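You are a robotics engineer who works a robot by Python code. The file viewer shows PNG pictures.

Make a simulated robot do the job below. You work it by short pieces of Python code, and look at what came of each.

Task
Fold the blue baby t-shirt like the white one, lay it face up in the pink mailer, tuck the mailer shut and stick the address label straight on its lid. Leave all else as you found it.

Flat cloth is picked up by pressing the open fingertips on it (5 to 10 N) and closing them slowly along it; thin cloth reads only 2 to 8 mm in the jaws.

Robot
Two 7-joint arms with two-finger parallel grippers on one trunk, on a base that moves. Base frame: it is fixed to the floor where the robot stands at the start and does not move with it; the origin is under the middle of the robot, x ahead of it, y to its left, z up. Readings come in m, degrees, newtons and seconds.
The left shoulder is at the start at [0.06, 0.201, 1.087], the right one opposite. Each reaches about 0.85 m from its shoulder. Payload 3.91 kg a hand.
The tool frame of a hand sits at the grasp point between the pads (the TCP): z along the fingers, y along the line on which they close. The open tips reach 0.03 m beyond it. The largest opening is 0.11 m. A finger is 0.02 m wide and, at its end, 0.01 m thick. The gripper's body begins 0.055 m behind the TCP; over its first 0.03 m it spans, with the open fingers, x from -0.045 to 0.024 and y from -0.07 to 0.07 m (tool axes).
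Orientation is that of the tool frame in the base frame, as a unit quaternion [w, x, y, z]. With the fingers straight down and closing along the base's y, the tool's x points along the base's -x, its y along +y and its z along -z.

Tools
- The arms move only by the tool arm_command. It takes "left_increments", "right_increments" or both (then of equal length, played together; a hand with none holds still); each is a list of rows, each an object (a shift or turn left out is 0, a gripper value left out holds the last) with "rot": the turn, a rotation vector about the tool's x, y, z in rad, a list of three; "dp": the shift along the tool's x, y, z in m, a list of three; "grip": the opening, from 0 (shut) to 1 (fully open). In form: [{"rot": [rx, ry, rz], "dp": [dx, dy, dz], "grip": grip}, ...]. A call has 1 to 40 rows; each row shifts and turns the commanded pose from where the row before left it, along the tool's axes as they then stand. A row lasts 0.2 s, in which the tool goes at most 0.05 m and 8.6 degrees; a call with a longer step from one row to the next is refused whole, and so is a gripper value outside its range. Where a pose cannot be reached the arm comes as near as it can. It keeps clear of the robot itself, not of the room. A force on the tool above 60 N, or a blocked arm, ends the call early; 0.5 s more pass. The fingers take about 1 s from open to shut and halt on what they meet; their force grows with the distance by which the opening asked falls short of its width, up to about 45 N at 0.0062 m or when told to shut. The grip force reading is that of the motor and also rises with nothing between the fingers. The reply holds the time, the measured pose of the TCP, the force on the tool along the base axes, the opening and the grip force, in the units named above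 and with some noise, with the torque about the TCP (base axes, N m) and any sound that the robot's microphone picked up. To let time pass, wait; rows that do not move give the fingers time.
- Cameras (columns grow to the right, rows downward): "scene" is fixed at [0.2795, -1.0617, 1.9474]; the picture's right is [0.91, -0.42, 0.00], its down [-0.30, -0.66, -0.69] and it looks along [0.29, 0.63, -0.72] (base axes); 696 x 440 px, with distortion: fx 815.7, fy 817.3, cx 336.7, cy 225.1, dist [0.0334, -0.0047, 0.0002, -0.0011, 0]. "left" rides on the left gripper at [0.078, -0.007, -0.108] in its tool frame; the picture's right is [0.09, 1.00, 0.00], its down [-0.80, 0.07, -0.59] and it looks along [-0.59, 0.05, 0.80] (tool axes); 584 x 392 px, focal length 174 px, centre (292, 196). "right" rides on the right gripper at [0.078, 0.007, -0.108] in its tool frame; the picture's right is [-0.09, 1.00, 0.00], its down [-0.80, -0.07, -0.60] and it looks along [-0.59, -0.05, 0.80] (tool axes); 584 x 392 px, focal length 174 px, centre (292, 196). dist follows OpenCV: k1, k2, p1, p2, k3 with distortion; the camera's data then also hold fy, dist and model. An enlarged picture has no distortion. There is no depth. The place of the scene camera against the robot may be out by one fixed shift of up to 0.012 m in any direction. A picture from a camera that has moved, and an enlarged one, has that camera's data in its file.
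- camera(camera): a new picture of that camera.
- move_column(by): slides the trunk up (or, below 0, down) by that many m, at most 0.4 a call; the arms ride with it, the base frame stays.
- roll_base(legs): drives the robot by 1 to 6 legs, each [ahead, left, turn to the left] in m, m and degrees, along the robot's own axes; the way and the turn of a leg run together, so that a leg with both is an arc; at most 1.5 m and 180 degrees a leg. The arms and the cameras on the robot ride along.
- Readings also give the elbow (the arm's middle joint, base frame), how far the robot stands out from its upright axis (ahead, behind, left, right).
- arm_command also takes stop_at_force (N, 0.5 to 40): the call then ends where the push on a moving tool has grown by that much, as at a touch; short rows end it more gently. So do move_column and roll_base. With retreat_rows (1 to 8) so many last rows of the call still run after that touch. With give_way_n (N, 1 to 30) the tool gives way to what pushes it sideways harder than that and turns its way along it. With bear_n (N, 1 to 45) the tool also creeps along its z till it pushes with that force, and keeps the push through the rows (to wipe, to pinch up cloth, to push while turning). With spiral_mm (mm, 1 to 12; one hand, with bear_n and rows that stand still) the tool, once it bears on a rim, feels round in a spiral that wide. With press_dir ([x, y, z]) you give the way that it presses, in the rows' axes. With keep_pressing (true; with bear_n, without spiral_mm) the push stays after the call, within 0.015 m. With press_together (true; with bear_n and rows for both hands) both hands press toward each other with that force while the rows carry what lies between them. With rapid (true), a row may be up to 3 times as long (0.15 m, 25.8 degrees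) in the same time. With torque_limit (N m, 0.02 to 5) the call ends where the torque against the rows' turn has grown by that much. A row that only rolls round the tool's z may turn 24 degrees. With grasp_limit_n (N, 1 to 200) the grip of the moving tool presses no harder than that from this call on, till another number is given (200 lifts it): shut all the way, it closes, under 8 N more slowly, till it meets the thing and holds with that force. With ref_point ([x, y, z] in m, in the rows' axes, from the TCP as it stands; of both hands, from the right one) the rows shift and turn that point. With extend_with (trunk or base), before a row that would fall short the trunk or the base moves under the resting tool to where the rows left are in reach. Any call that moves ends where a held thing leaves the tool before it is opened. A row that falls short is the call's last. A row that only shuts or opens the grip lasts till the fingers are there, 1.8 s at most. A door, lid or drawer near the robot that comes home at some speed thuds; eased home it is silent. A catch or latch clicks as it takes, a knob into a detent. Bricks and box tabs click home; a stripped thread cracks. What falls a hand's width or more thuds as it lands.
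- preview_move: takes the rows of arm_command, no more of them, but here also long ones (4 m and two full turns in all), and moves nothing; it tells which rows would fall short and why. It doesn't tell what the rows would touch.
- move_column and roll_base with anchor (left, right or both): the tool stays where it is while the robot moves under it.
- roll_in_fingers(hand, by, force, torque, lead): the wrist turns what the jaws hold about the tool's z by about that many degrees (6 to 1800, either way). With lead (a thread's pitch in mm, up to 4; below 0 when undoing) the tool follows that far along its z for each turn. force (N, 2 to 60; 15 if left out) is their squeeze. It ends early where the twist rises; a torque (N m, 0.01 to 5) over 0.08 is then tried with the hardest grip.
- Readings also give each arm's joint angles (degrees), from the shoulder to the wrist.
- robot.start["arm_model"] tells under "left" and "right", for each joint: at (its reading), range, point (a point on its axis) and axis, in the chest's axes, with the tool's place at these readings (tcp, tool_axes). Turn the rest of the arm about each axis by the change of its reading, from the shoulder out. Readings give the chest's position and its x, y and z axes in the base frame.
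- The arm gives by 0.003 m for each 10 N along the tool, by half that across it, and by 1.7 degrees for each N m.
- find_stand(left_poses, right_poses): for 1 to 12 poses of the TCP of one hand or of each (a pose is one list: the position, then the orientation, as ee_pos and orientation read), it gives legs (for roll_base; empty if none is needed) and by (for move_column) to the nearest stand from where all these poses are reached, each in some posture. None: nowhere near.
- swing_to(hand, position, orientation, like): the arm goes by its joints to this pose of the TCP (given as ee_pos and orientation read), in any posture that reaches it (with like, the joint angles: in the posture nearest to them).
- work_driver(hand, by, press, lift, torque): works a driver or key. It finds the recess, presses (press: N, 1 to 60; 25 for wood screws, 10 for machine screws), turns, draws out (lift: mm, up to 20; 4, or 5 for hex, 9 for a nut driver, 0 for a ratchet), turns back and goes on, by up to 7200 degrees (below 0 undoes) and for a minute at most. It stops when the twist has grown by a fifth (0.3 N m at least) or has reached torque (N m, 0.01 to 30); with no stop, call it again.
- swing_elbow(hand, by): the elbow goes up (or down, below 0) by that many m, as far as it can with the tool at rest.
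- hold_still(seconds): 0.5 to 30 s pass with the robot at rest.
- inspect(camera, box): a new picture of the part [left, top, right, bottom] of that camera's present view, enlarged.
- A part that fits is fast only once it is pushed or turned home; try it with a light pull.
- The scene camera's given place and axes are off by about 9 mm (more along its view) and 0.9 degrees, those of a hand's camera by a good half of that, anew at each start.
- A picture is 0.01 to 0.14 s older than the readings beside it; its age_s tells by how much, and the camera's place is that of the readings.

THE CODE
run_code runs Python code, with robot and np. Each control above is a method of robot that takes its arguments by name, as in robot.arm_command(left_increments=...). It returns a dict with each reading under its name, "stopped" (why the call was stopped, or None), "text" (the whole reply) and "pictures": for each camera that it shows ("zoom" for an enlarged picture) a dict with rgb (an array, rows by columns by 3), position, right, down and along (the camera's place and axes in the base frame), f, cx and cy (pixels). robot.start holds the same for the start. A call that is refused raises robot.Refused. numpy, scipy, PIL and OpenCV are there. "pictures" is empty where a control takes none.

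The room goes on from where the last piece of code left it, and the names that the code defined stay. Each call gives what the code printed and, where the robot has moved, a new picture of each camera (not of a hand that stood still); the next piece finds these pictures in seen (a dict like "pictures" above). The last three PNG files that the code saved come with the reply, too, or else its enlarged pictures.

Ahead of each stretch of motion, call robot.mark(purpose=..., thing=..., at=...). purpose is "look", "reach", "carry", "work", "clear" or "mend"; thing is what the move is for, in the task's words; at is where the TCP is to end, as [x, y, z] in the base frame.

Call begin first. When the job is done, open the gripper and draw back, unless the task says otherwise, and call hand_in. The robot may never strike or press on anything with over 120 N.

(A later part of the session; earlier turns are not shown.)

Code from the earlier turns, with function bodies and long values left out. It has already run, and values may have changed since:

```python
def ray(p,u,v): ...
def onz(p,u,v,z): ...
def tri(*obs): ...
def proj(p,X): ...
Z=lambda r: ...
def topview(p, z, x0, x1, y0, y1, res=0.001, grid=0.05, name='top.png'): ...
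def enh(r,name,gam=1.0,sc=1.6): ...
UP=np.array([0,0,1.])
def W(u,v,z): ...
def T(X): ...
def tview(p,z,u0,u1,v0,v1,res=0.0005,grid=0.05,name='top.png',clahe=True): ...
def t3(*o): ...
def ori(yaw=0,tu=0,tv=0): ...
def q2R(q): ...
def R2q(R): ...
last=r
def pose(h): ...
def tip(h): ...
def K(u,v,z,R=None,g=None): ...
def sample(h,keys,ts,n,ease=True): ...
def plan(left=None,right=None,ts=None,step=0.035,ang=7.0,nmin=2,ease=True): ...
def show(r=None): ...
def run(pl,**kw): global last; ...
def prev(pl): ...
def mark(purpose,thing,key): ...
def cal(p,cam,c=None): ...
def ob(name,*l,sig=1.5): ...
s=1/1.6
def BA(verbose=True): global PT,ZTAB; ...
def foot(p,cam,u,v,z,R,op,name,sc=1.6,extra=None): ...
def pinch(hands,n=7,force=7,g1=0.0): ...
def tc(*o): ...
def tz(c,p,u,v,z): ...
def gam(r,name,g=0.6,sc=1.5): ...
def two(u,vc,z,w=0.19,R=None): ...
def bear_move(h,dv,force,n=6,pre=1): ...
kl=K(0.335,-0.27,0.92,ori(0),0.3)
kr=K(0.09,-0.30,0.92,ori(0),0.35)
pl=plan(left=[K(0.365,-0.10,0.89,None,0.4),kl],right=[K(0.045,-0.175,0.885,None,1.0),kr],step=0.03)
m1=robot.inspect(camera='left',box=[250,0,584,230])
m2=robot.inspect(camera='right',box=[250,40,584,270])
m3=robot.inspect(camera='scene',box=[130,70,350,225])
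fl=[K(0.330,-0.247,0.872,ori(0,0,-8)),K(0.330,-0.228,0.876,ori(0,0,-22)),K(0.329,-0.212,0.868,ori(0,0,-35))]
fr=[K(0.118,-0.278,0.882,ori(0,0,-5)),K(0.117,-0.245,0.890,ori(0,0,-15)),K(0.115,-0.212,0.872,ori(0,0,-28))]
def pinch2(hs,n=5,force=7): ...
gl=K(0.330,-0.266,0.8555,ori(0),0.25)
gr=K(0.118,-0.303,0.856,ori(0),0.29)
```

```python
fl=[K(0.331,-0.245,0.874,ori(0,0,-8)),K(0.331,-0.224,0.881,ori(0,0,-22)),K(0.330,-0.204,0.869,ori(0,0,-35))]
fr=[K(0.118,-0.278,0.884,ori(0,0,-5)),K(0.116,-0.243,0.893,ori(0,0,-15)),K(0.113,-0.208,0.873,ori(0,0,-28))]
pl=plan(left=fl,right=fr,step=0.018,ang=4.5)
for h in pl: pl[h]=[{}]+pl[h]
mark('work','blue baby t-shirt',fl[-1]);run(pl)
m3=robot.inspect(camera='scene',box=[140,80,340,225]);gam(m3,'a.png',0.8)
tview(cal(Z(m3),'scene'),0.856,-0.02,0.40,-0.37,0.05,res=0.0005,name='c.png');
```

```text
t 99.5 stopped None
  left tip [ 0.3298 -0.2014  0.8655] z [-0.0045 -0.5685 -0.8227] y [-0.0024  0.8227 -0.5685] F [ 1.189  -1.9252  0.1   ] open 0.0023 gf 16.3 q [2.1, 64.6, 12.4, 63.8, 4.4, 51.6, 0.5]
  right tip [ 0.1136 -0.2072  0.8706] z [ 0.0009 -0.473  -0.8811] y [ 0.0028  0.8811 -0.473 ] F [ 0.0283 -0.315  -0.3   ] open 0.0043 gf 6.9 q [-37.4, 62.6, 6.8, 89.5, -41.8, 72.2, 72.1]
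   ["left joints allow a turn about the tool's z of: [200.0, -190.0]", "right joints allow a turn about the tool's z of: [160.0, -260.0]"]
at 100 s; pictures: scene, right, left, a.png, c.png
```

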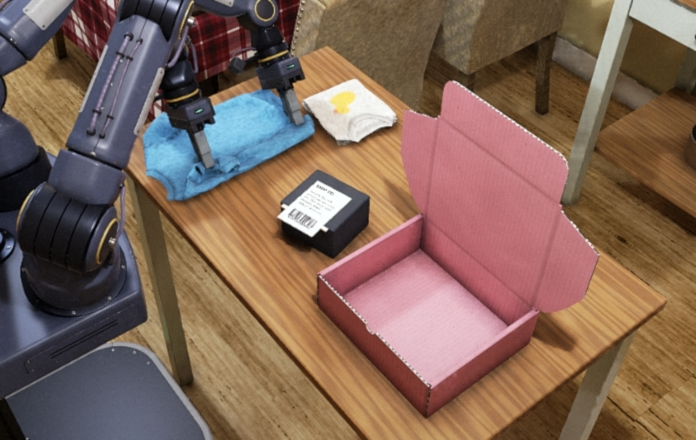

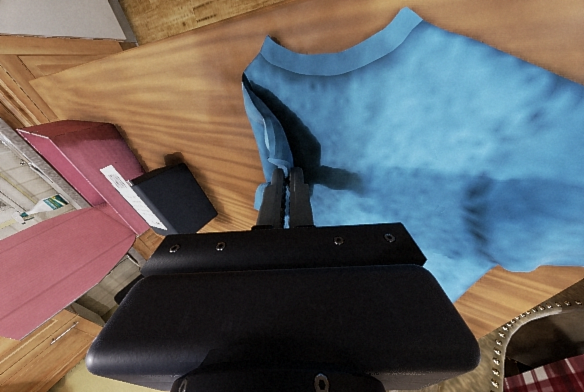

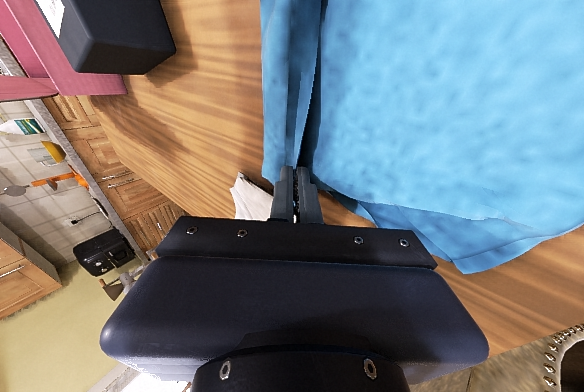

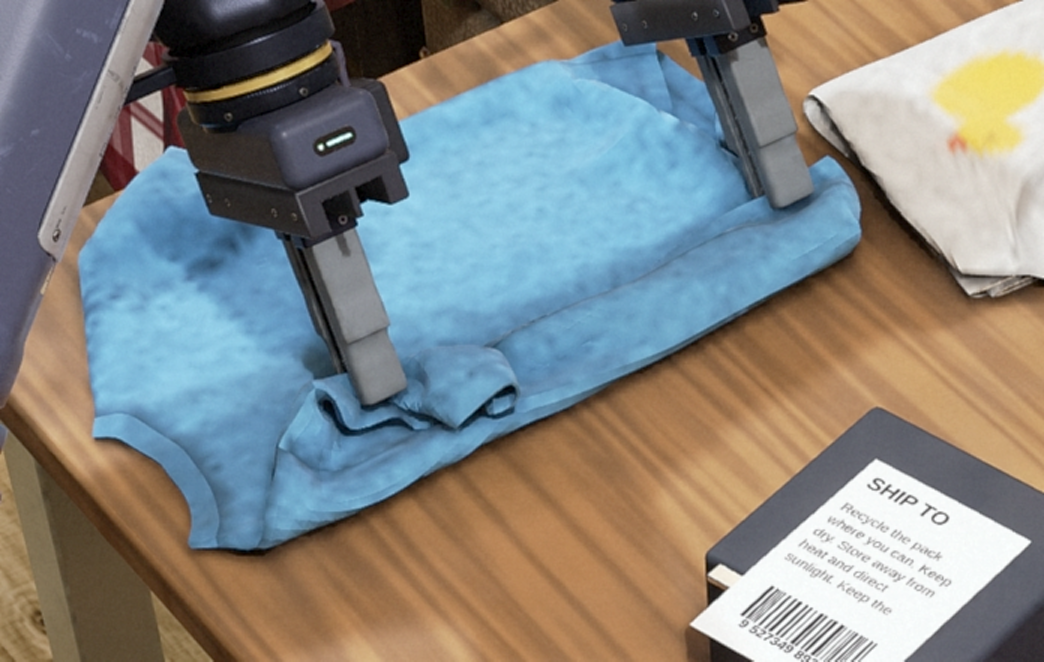

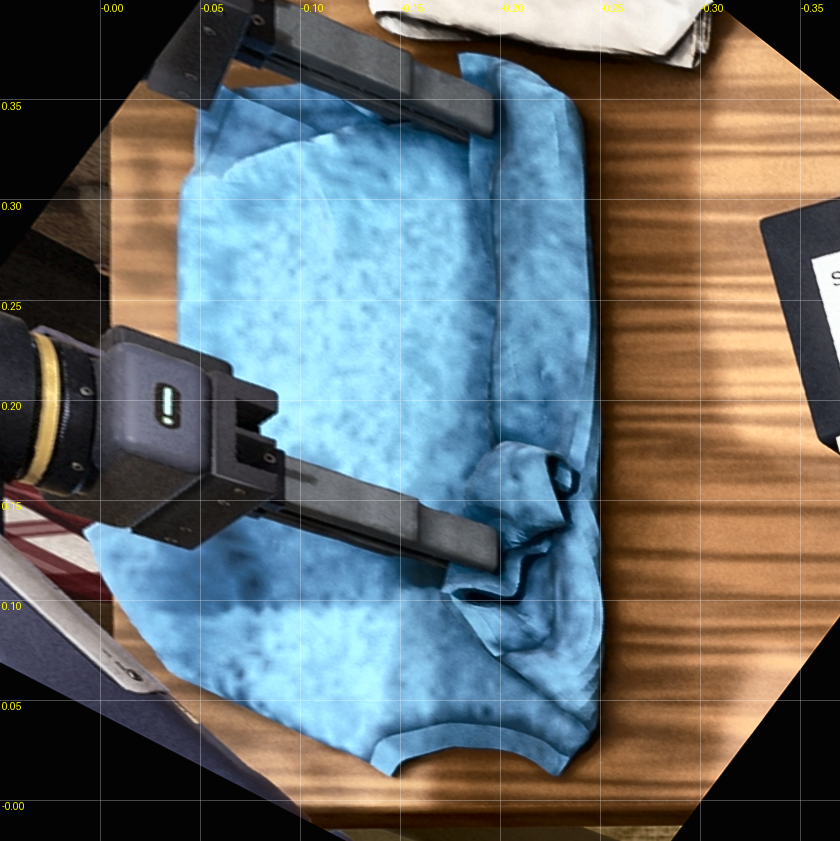

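```python
def release(hs,op=0.02,up=0.002):
    """hs: hand -> sign of the finger that stays put"""
    pl={}
    for h,sg in hs.items():
        p,R=pose(h);d=np.array([0,-sg*(op-last[h+'_opening'])/2,0])+R.T@UP*up
        pl[h+'_increments']=[{'grip':op/0.11*0.75,'dp':(d*0.2).tolist()},{'grip':op/0.11,'dp':(d*0.4).tolist()},{'dp':(d*0.4).tolist()}]
    return run(pl)
kl=K(0.325,-0.06,0.915,ori(0),0.3);kr=K(0.095,-0.04,0.915,ori(0),0.35)
pl=plan(left=[K(0.33,-0.175,0.878,ori(0,0,-33)),K(0.328,-0.12,0.905,ori(0,0,-15)),kl,K(0.325,-0.06,0.855)],right=[K(0.113,-0.175,0.882,ori(0,0,-26)),K(0.105,-0.115,0.91,ori(0,0,-12)),kr,K(0.095,-0.03,0.855)],step=0.025)
prev(pl)
```

```text
14 rows: every row is in reach
at 103 s; pictures: scene
```

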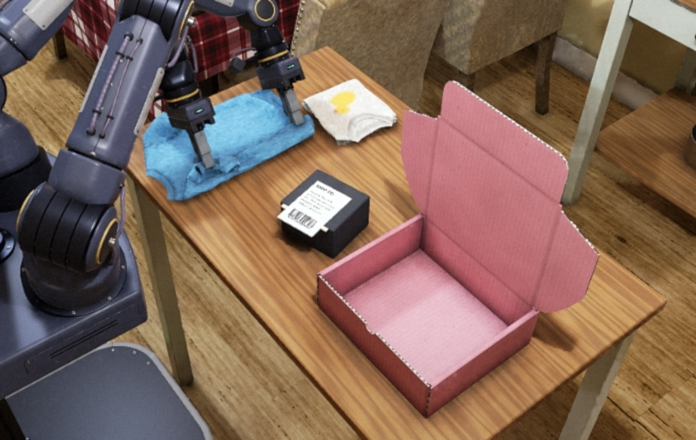

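```python
mark('clear','blue baby t-shirt',K(0.33,-0.175,0.878))
release({'left':1,'right':1})
kl=K(0.325,-0.07,0.915,ori(0),0.3);kr=K(0.095,-0.05,0.915,ori(0),0.35)
pl=plan(left=[K(0.33,-0.172,0.878,ori(0,0,-33)),K(0.328,-0.12,0.905,ori(0,0,-15)),kl],right=[K(0.113,-0.17,0.88,ori(0,0,-26)),K(0.105,-0.115,0.91,ori(0,0,-12)),kr],step=0.022)
mark('reach','blue baby t-shirt',kl);run(pl)
m1=robot.inspect(camera='left',box=[60,0,400,230]);m2=robot.inspect(camera='right',box=[20,40,380,280]);m3=robot.inspect(camera='scene',box=[140,80,340,225])
tview(cal(Z(m1),'left'),0.855,0.15,0.40,-0.30,0.02,res=0.0003,name='a.png');
tview(cal(Z(m2),'right'),0.855,-0.02,0.28,-0.32,0.05,res=0.0004,name='b.png');gam(m3,'c.png',0.8)
```

```text
t 104.4 stopped None
  left tip [ 0.33   -0.209   0.8727] z [-0.006  -0.5698 -0.8217] y [-0.0049  0.8218 -0.5698] F [ 1.3093 -1.8509 -0.2   ] open 0.0203 gf 0.0 q [1.0, 64.3, 12.3, 63.5, 4.5, 51.9, 1.5]
  right tip [ 0.1131 -0.2146  0.8755] z [-0.0005 -0.4727 -0.8812] y [ 0.0004  0.8812 -0.4727] F [-0.0973  0.023  -0.2   ] open 0.0203 gf 0.1 q [-37.0, 61.2, 6.6, 90.8, -41.9, 72.1, 71.7]
   ["left joints allow a turn about the tool's z of: [200.0, -190.0]", "right joints allow a turn about the tool's z of: [160.0, -260.0]"]
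t 107.8 stopped None
  left tip [ 0.3243 -0.0706  0.9139] z [-0.0029 -0.0077 -1.    ] y [-0.0005  1.     -0.0077] F [ 0.5096 -0.0177 -0.2   ] open 0.0313 gf 0.0 q [-11.5, 55.1, -7.5, 64.7, -15.0, 63.7, 14.0]
  right tip [ 0.0956 -0.0494  0.9157] z [-0.004   0.0005 -1.    ] y [0.0015 1.     0.0005] F [-0.1203 -0.0743 -0.2   ] open 0.0393 gf 0.1 q [-38.0, 60.1, 18.2, 82.6, -33.4, 60.0, 72.1]
   ["left joints allow a turn about the tool's z of: [200.0, -140.0]", "right joints allow a turn about the tool's z of: [150.0, -260.0]"]
at 108 s; pictures: scene, right, left, a.png, b.png, c.png
```

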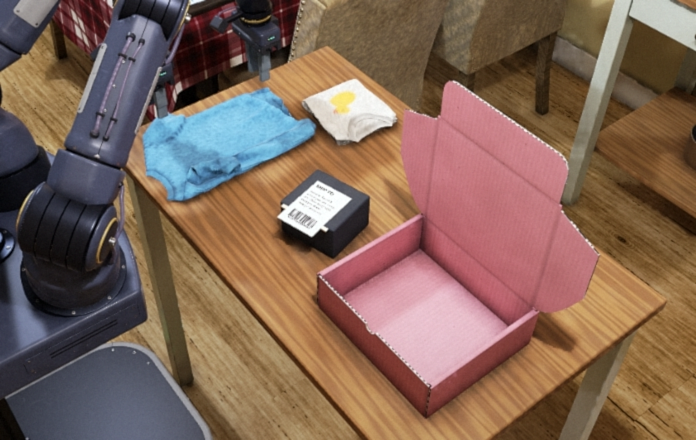

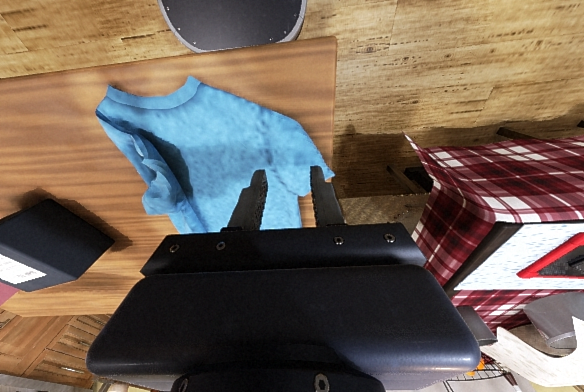

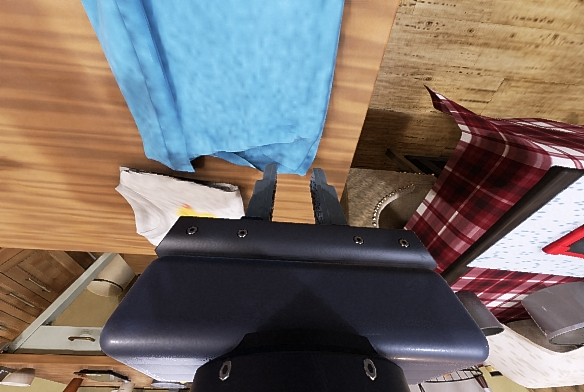

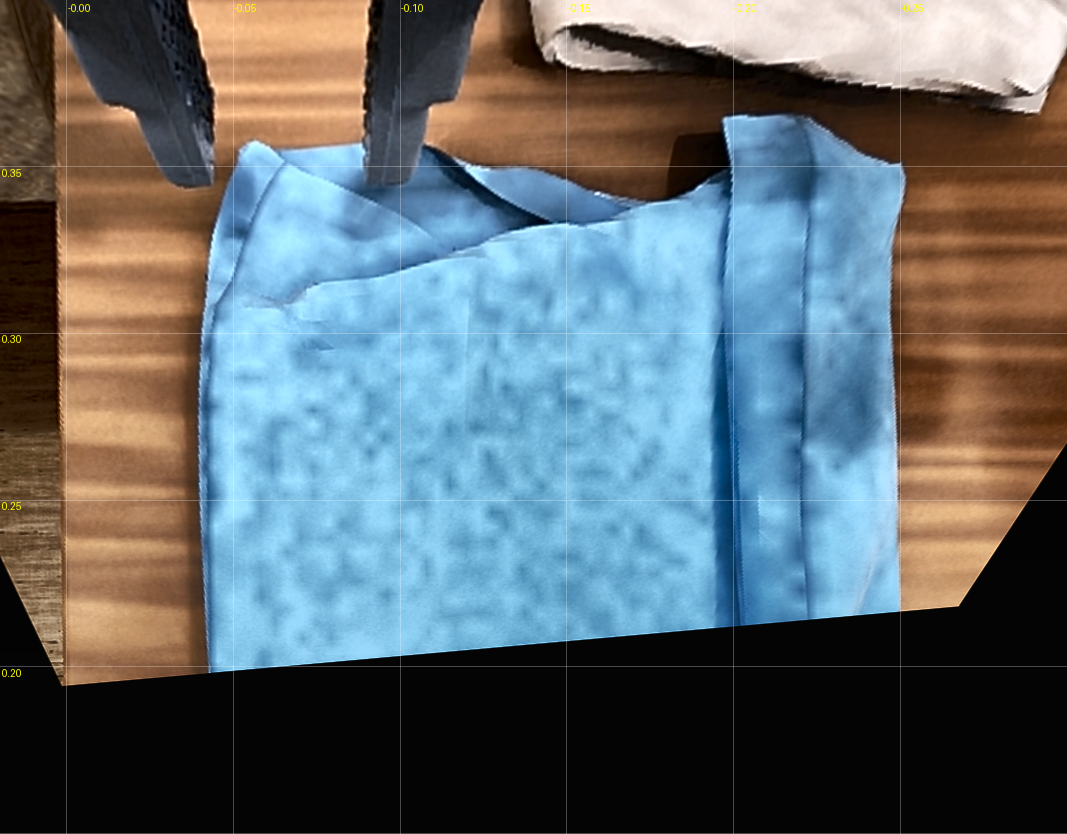

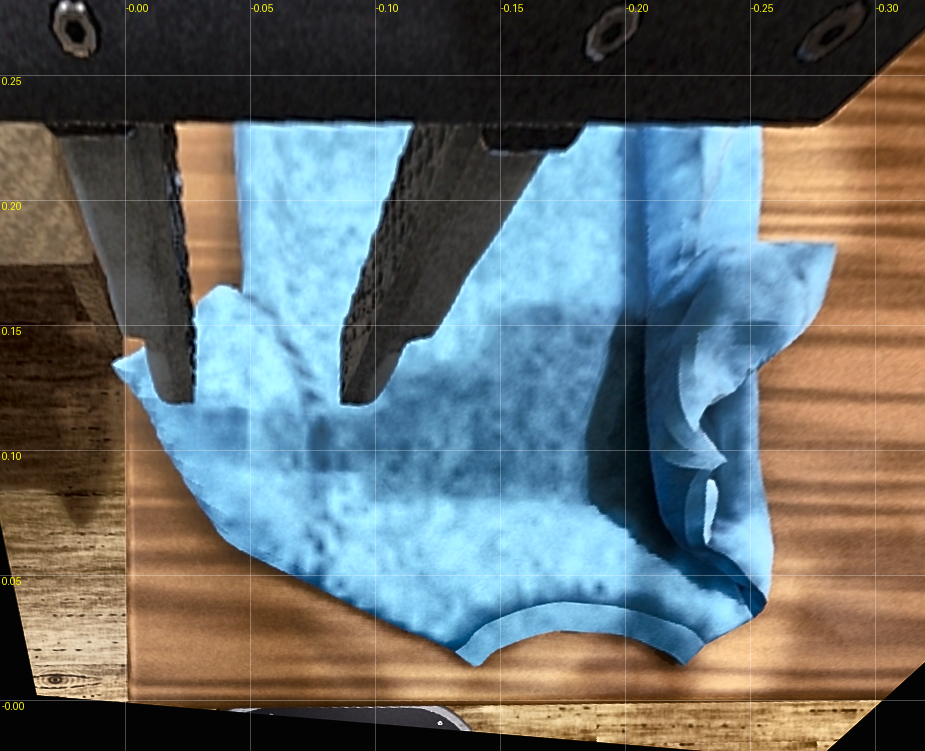

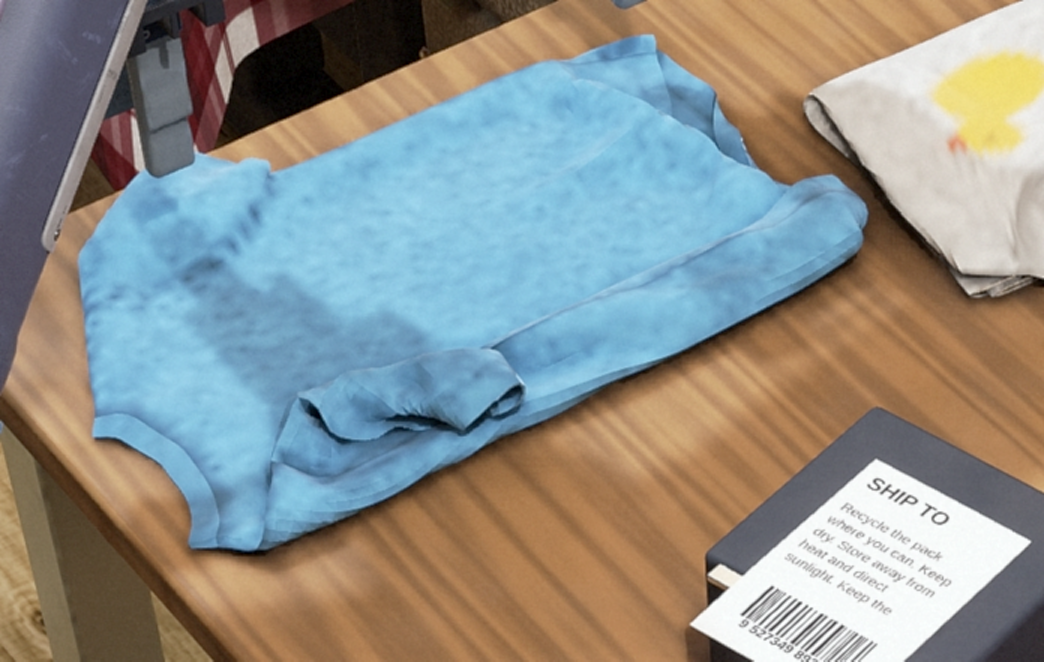

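```python
n1=robot.inspect(camera='right',box=[80,90,230,230]);n2=robot.inspect(camera='scene',box=[175,135,265,195])
enh(n1,'a.png');gam(n2,'b.png',0.8,1.6)
```

```text
at 108 s; pictures: a.png, b.png
```

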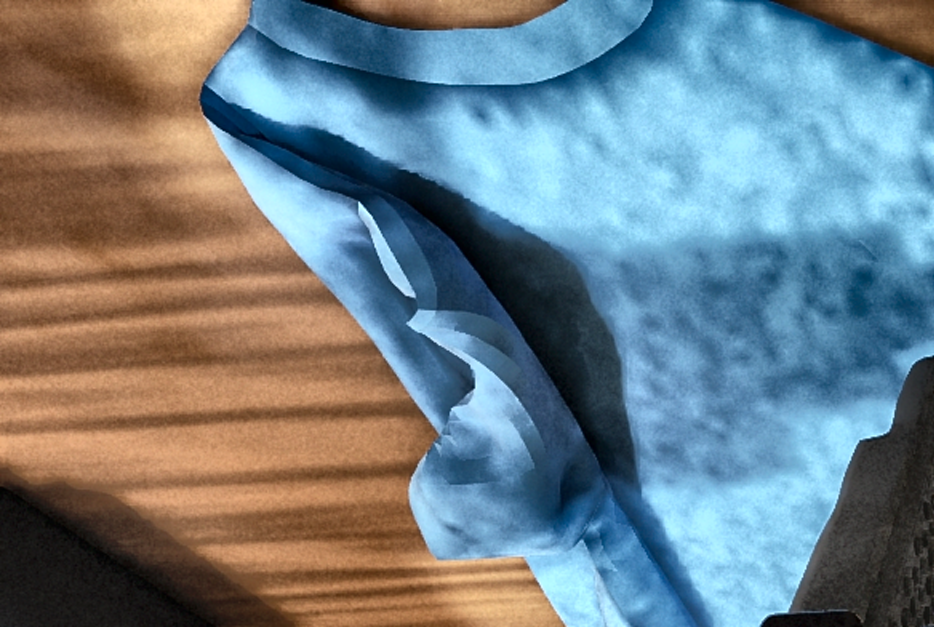

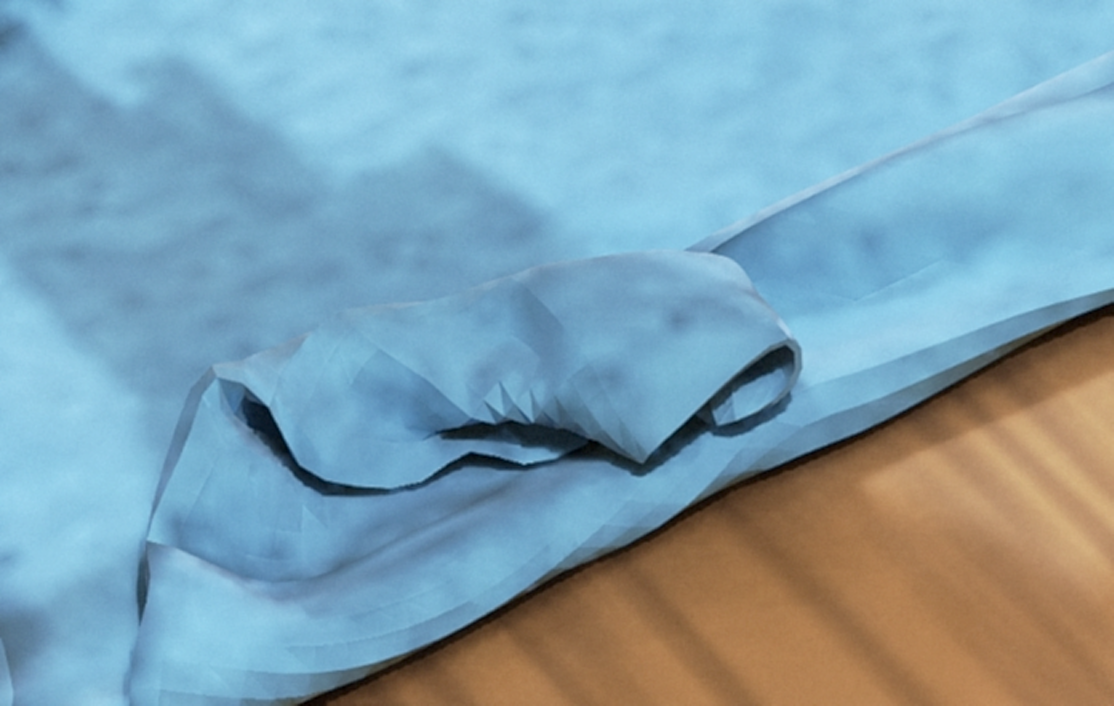

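```python
for a,b in [((437,558),(797,345)),((407,323),(215,368)),((358,202),(148,543)),((203,100),(130,720)),((570,548),(715,255))]:
    print(tc(('right',Z(n1),a[0]*s,a[1]*s),('scene',Z(n2),b[0]*s,b[1]*s)))
for z in (0.868,0.875,0.882): print(z,[tz('scene',Z(n2),u*s,v*s,z)[:2] for u,v in [(340,490),(525,462),(642,462),(720,425),(797,345),(500,330)]])
```

```text
(array([ 0.162 , -0.2523,  0.8812]), [0.0008, 0.0008])
(array([ 0.0816, -0.2067,  0.8885]), [0.0009, 0.0009])
(array([ 0.0591, -0.2181,  0.8701]), [0.0, 0.0])
(array([ 0.0372, -0.2458,  0.8635]), [0.0015, 0.0015])
(array([ 0.1678, -0.2173,  0.873 ]), [0.0006, 0.0006])
0.868 [array([ 0.0913, -0.2238]), array([ 0.119 , -0.2362]), array([ 0.1343, -0.2477]), array([ 0.1493, -0.2478]), array([ 0.17  , -0.2389]), array([ 0.1326, -0.2063])]
0.875 [array([ 0.0881, -0.2308]), array([ 0.1156, -0.2431]), array([ 0.1307, -0.2545]), array([ 0.1456, -0.2546]), array([ 0.1662, -0.2458]), array([ 0.1291, -0.2133])]
0.882 [array([ 0.0849, -0.2377]), array([ 0.1121, -0.2499]), array([ 0.1272, -0.2612]), array([ 0.142 , -0.2614]), array([ 0.1625, -0.2526]), array([ 0.1256, -0.2204])]
at 108 s; pictures: none, as the robot has not moved
```

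```python
g=K(0.122,-0.245,0.865,ori(0),0.32)
mark('mend','blue baby t-shirt',g)
run(plan(right=[K(0.12,-0.225,0.915,None,0.32),K(0.122,-0.245,0.89),g],step=0.028))
n=4;op=last['right_opening']
run({'right_increments':[{'grip':float(x),'dp':[0,0.009/n,0]} for x in np.linspace(op/0.11,0,n+1)[1:]]+[{'grip':0.0},{}]})
n2=robot.inspect(camera='scene',box=[175,135,265,195]);gam(n2,'b.png',0.8,1.3)
```

```text
t 110.5 stopped None
  left tip [ 0.3241 -0.0708  0.914 ] z [-0.0027 -0.0057 -1.    ] y [-0.0005  1.     -0.0057] F [ 0.7785 -0.184   0.    ] open 0.0313 gf 0.0 q [-11.5, 54.9, -7.6, 64.9, -15.0, 63.7, 14.0]
  right tip [ 0.1211 -0.2456  0.8647] z [ 0.0042  0.0015 -1.    ] y [0.0015 1.     0.0015] F [0.023  0.0973 0.2   ] open 0.0363 gf 0.0 q [-16.7, 46.6, 12.2, 108.7, -42.0, 42.5, 61.6]
   ["right joints allow a turn about the tool's z of: [190.0, -250.0]"]
t 111.8 stopped None
  left tip [ 0.324  -0.0708  0.914 ] z [-0.0027 -0.0057 -1.    ] y [-0.0005  1.     -0.0057] F [0.7272 0.0336 0.    ] open 0.0313 gf 0.0 q [-11.5, 55.0, -7.6, 64.9, -15.0, 63.7, 14.0]
  right tip [ 0.1221 -0.2366  0.8648] z [ 0.0042  0.0015 -1.    ] y [-0.0005  1.      0.0015] F [-0.2637 -0.2459 -0.3   ] open 0.0022 gf 13.7 q [-17.7, 47.5, 12.4, 107.5, -41.6, 43.1, 62.1]
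   ["right joints allow a turn about the tool's z of: [190.0, -250.0]"]
at 112 s; pictures: scene, right, b.png
```

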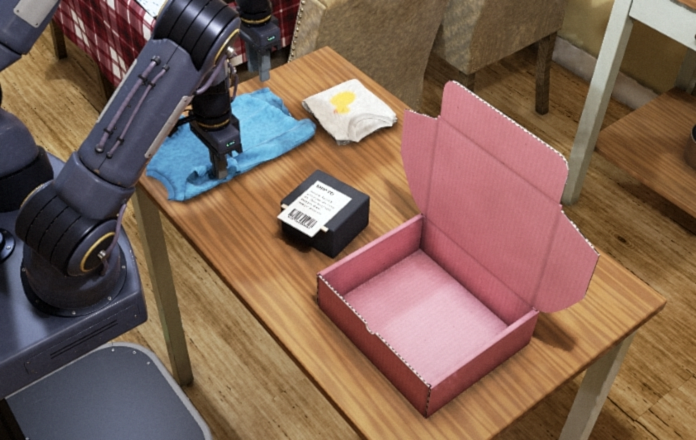

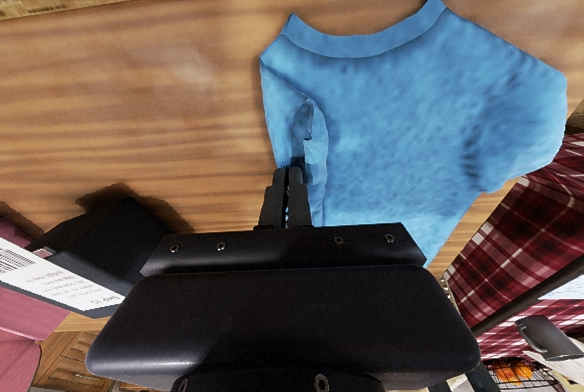

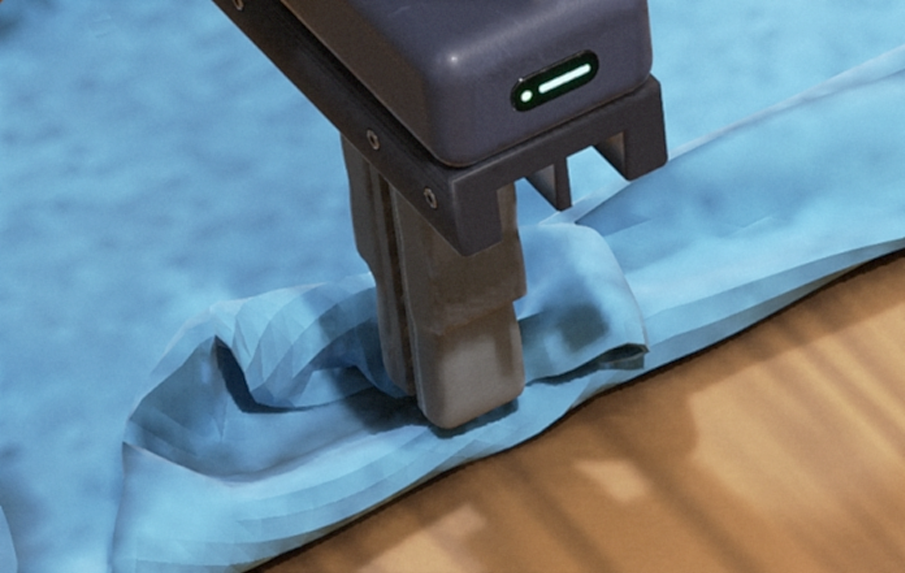

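```python
fr=[K(0.122,-0.228,0.892,ori(0,0,-5)),K(0.122,-0.195,0.902,ori(0,0,-15)),K(0.122,-0.162,0.876,ori(0,0,-30))]
mark('mend','blue baby t-shirt',fr[-1]);run(plan(right=fr,step=0.018,ang=4.5))
n2=robot.inspect(camera='scene',box=[150,115,280,205]);gam(n2,'b.png',0.8,1.5)
```

```text
t 114.3 stopped None
  left tip [ 0.324  -0.0702  0.914 ] z [-0.0029 -0.0077 -1.    ] y [-0.0005  1.     -0.0077] F [0.5326 0.0796 0.    ] open 0.0313 gf 0.1 q [-11.5, 55.0, -7.6, 64.9, -15.0, 63.7, 14.0]
  right tip [ 0.1219 -0.1609  0.8757] z [-0.0048 -0.4993 -0.8664] y [ 0.0027  0.8664 -0.4993] F [-0.1946  0.046  -0.3   ] open 0.0022 gf 13.8 q [-40.3, 68.8, 8.6, 77.7, -40.4, 80.1, 71.1]
   ["right joints allow a turn about the tool's z of: [140.0, -260.0]"]
at 114 s; pictures: scene, right, b.png
```

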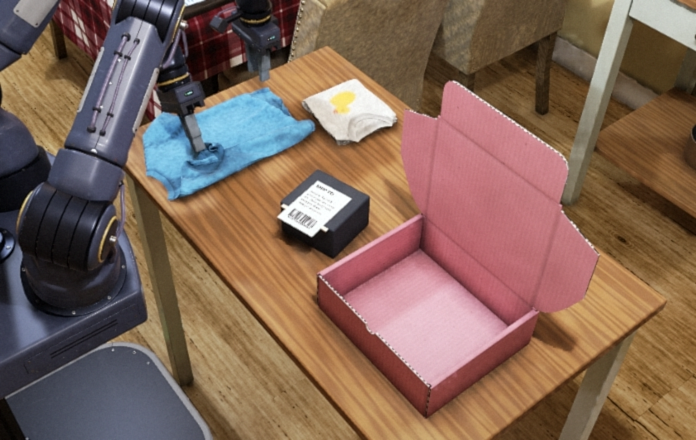

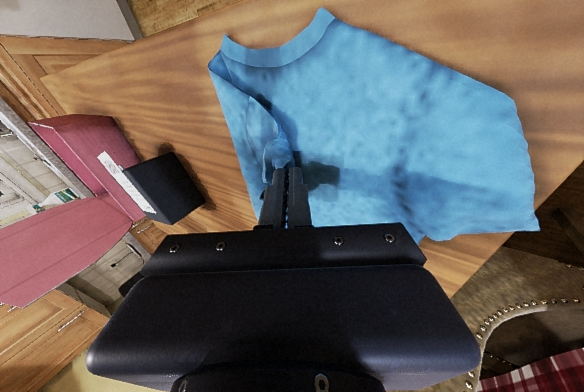

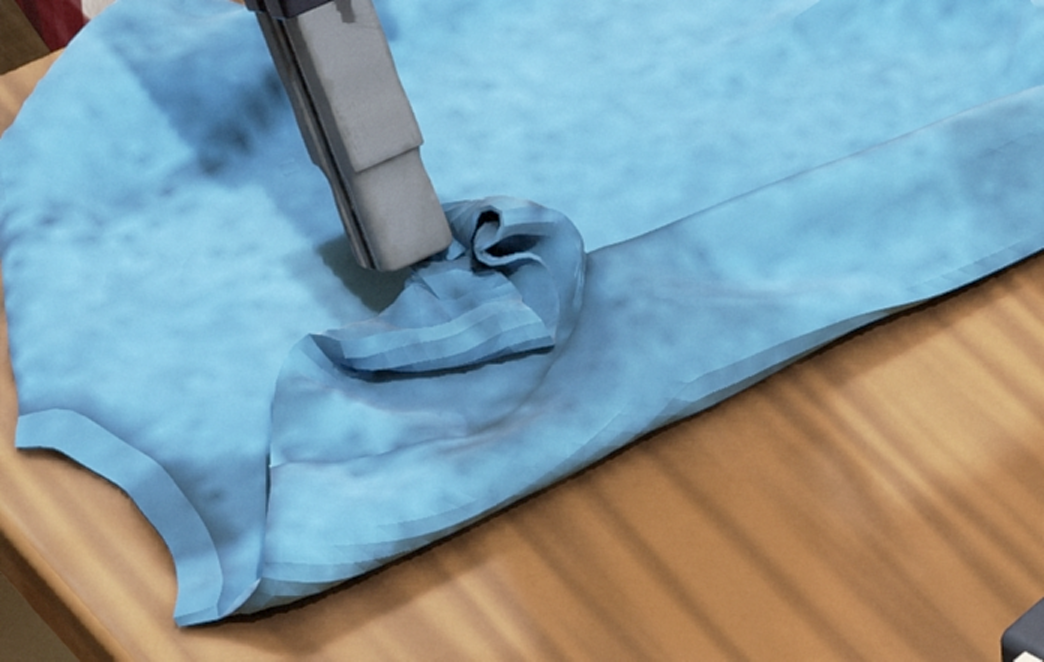

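```python
mark('clear','blue baby t-shirt',K(0.122,-0.13,0.875))
run(plan(right=[K(0.122,-0.16,0.865)],nmin=2))
release({'right':1},op=0.016,up=0.0)
kr=K(0.098,-0.045,0.905,ori(0),0.33)
mark('reach','blue baby t-shirt',kr)
run(plan(right=[K(0.122,-0.135,0.872,ori(0,0,-28)),K(0.11,-0.09,0.9,ori(0,0,-12)),kr],step=0.022))
m1=robot.inspect(camera='left',box=[60,0,400,230]);m2=robot.inspect(camera='right',box=[20,40,380,280]);m3=robot.inspect(camera='scene',box=[140,80,340,225])
tview(cal(Z(m3),'scene'),0.855,-0.02,0.40,-0.37,0.05,res=0.0005,name='a.png');
tview(cal(Z(m2),'right'),0.855,-0.02,0.28,-0.32,0.05,res=0.0004,name='b.png');gam(m3,'c.png',0.8)
```

```text
t 115.4 stopped None
  left tip [ 0.3239 -0.0702  0.914 ] z [-0.0029 -0.0077 -1.    ] y [-0.0005  1.     -0.0077] F [ 0.6069 -0.0407 -0.1   ] open 0.0313 gf 0.0 q [-11.5, 55.0, -7.6, 64.9, -15.0, 63.7, 14.0]
  right tip [ 0.122  -0.1606  0.8652] z [-0.0026 -0.4979 -0.8673] y [ 0.0033  0.8673 -0.4979] F [ 0.1433  0.1716 -0.1   ] open 0.0022 gf 13.4 q [-40.2, 70.0, 8.3, 77.6, -40.6, 79.0, 71.5]
   ["right joints allow a turn about the tool's z of: [140.0, -260.0]"]
t 116.3 stopped None
  left tip [ 0.324  -0.0703  0.914 ] z [-0.0029 -0.0077 -1.    ] y [-0.0005  1.     -0.0077] F [ 0.6069 -0.0407  0.    ] open 0.0313 gf 0.1 q [-11.5, 55.0, -7.6, 64.9, -15.0, 63.7, 14.0]
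  right tip [ 0.1226 -0.1667  0.8683] z [-0.004  -0.4976 -0.8674] y [ 0.0008  0.8674 -0.4976] F [ 0.361   0.2229 -0.1   ] open 0.0163 gf 0.2 q [-39.8, 69.0, 8.1, 78.7, -40.7, 78.7, 71.2]
   ["right joints allow a turn about the tool's z of: [140.0, -260.0]"]
t 118.4 stopped None
  left tip [ 0.3239 -0.0702  0.914 ] z [-0.0029 -0.0077 -1.    ] y [-0.0005  1.     -0.0077] F [ 0.5556  0.1769 -0.2   ] open 0.0313 gf 0.1 q [-11.5, 55.0, -7.6, 64.9, -15.0, 63.7, 14.0]
  right tip [ 0.097  -0.0447  0.9052] z [ 0.0015 -0.0042 -1.    ] y [-0.0024  1.     -0.0042] F [-0.2459  0.2637 -0.5   ] open 0.0367 gf 0.1 q [-37.7, 62.0, 19.0, 81.8, -35.3, 59.7, 73.2]
   ["right joints allow a turn about the tool's z of: [150.0, -260.0]"]
at 118 s; pictures: scene, right, a.png, b.png, c.png
```

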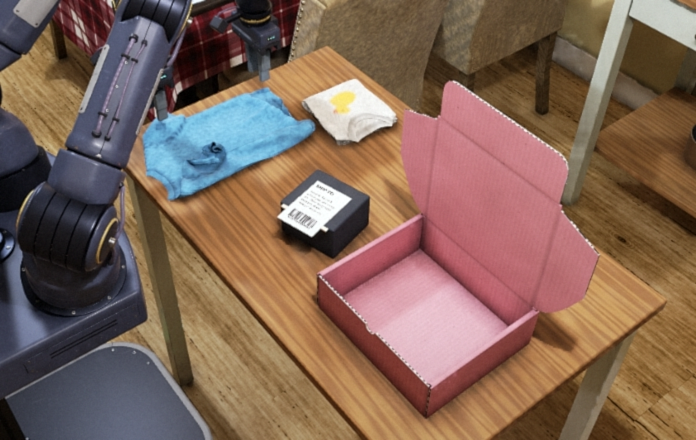

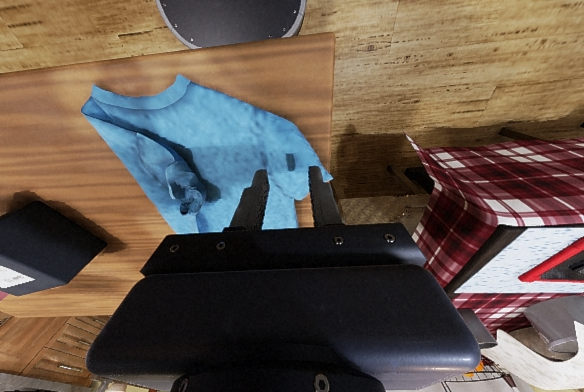

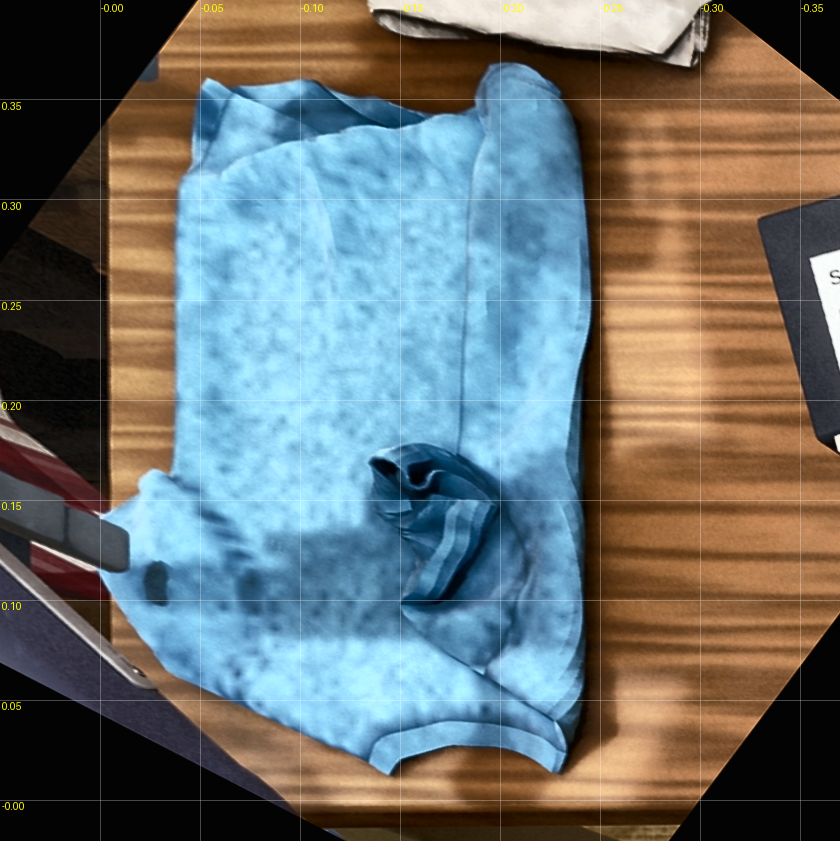

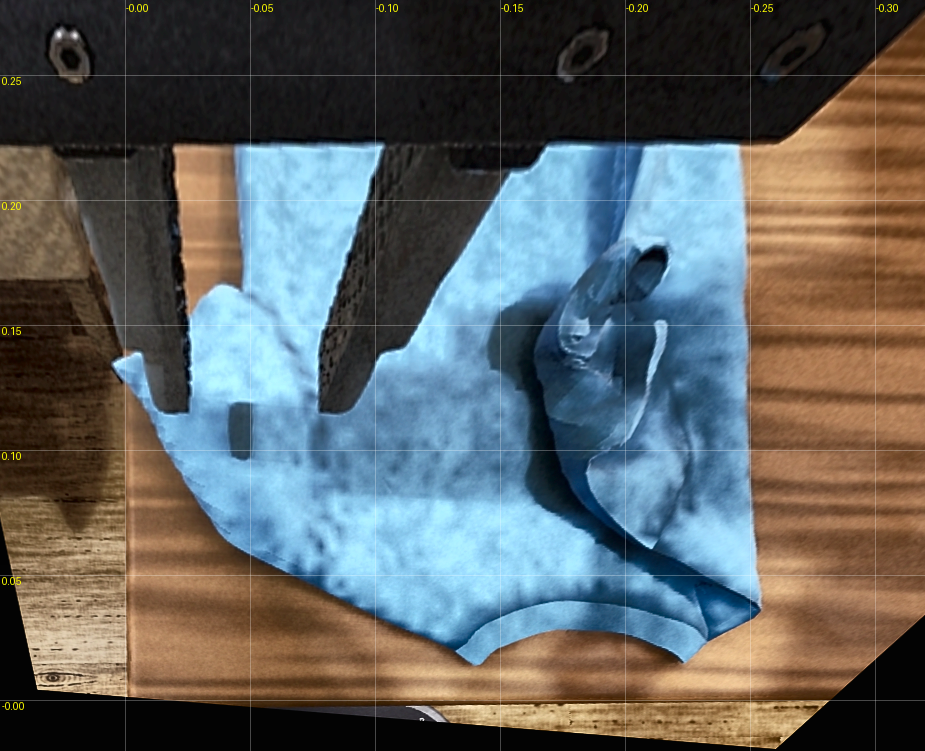

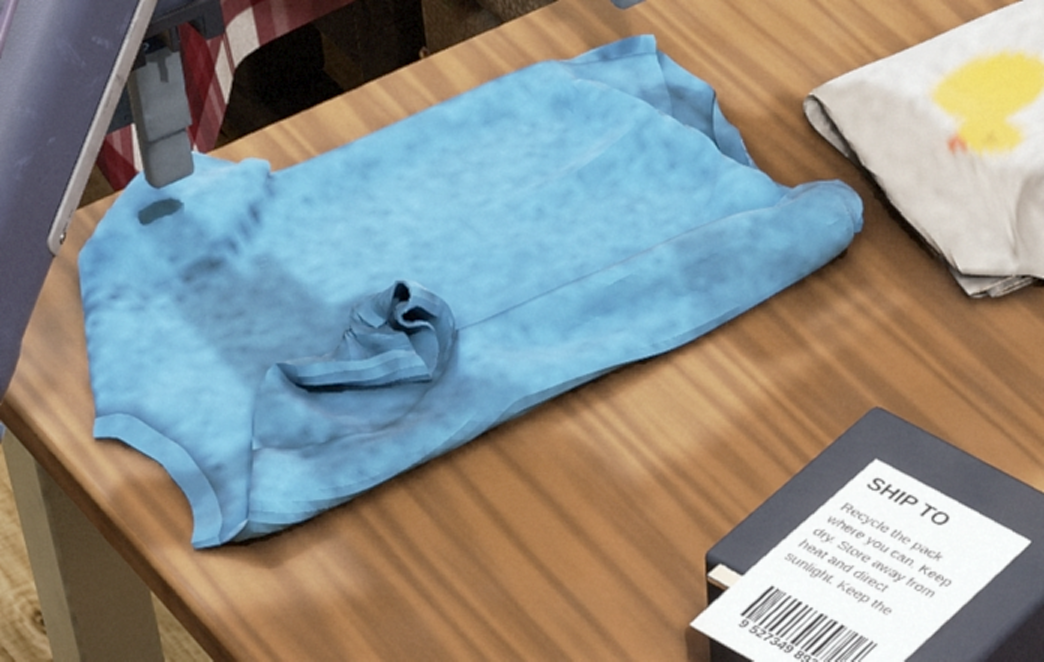

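```python
g=K(0.135,-0.229,0.861,ori(0,0,3),0.04)
mark('mend','blue baby t-shirt',g)
run(plan(right=[K(0.125,-0.17,0.915,ori(0,0,2),0.15),K(0.135,-0.23,0.89,ori(0,0,3),0.04),g],step=0.028))
n=8;op=last['right_opening'];p,R=pose('right')
rows=[{}]+[{'grip':float(x),'dp':[0,(0.105-op)/2/n,0]} for x in np.linspace(op/0.11,0.955,n+1)[1:]]+[{}]
run({'right_increments':rows},bear_n=3)
n2=robot.inspect(camera='scene',box=[150,115,280,205]);gam(n2,'b.png',0.8,1.5)
```

```text
t 121.5 stopped None
  left tip [ 0.3239 -0.0708  0.9141] z [-0.0027 -0.0057 -1.    ] y [-0.0005  1.     -0.0057] F [0.4353 0.1026 0.    ] open 0.0313 gf 0.0 q [-11.5, 55.0, -7.6, 64.9, -15.0, 63.6, 14.0]
  right tip [ 0.1351 -0.2297  0.8606] z [ 0.0019  0.0501 -0.9987] y [0.0015 0.9987 0.0501] F [-0.0513  0.2176 -0.1   ] open 0.0046 gf 0.0 q [-15.0, 48.9, 13.9, 105.4, -41.2, 41.8, 59.8]
   ["right joints allow a turn about the tool's z of: [190.0, -250.0]"]
t 124.0 stopped None
  left tip [ 0.324  -0.0707  0.914 ] z [-0.0029 -0.0077 -1.    ] y [-0.0005  1.     -0.0077] F [0.5326 0.0796 0.    ] open 0.0313 gf 0.0 q [-11.5, 55.0, -7.6, 64.9, -15.0, 63.6, 14.0]
  right tip [ 0.1351 -0.1791  0.8625] z [-0.0021  0.0506 -0.9987] y [0.0016 0.9987 0.0506] F [-0.5149  0.43   -0.2   ] open 0.1049 gf 0.0 q [-20.8, 53.3, 14.6, 99.6, -39.2, 44.5, 63.1]
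   ["right joints allow a turn about the tool's z of: [180.0, -250.0]"]
at 124 s; pictures: scene, right, b.png
```

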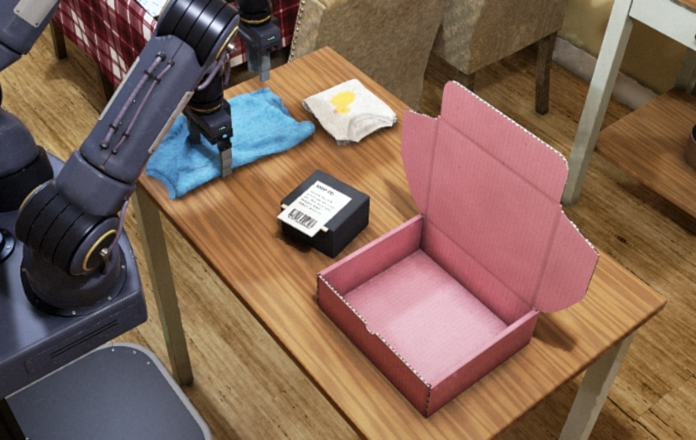

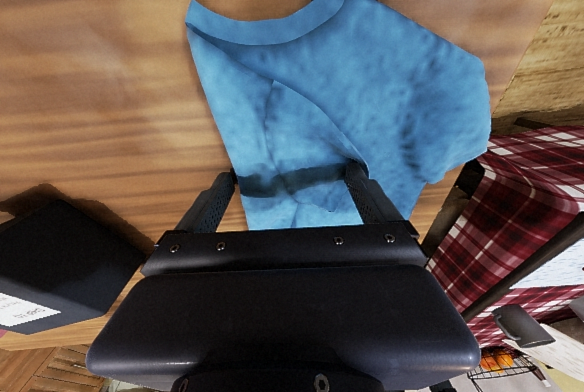

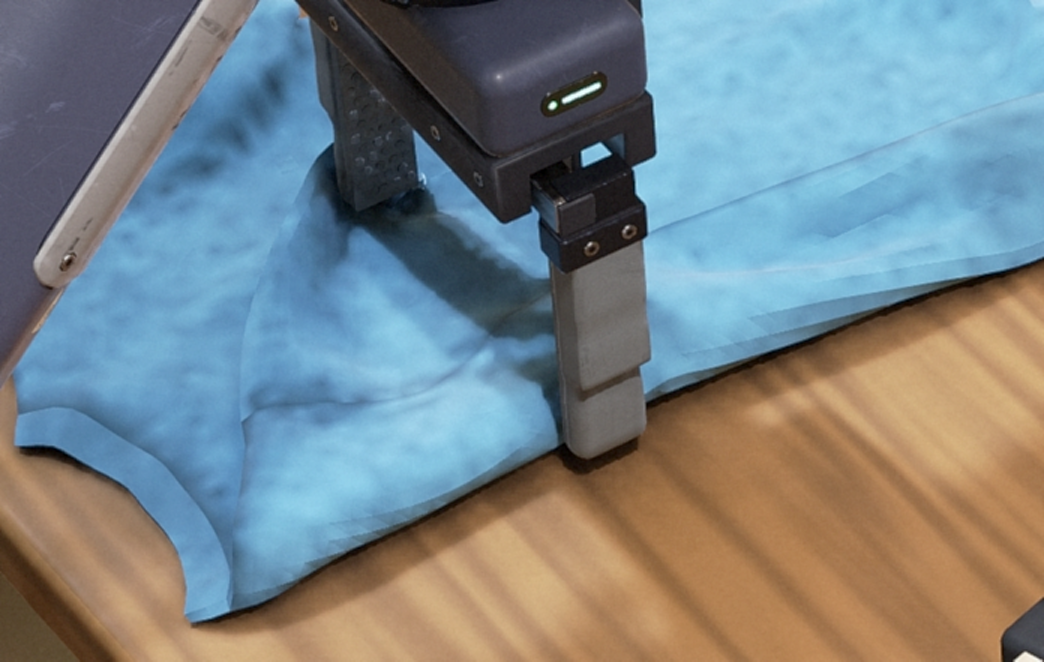

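```python
m2=robot.inspect(camera='right',box=[150,0,520,250]);m3=robot.inspect(camera='scene',box=[140,80,340,225]);m1=robot.inspect(camera='left',box=[60,0,400,230])
tview(cal(Z(m3),'scene'),0.854,-0.02,0.40,-0.32,0.05,res=0.0005,name='a.png');
tview(cal(Z(m2),'right'),0.856,-0.02,0.22,-0.30,0.03,res=0.0004,name='b.png');
tview(cal(Z(m1),'left'),0.856,0.15,0.40,-0.30,0.02,res=0.0004,name='c.png');
```

```text
at 124 s; pictures: a.png, b.png, c.png
```

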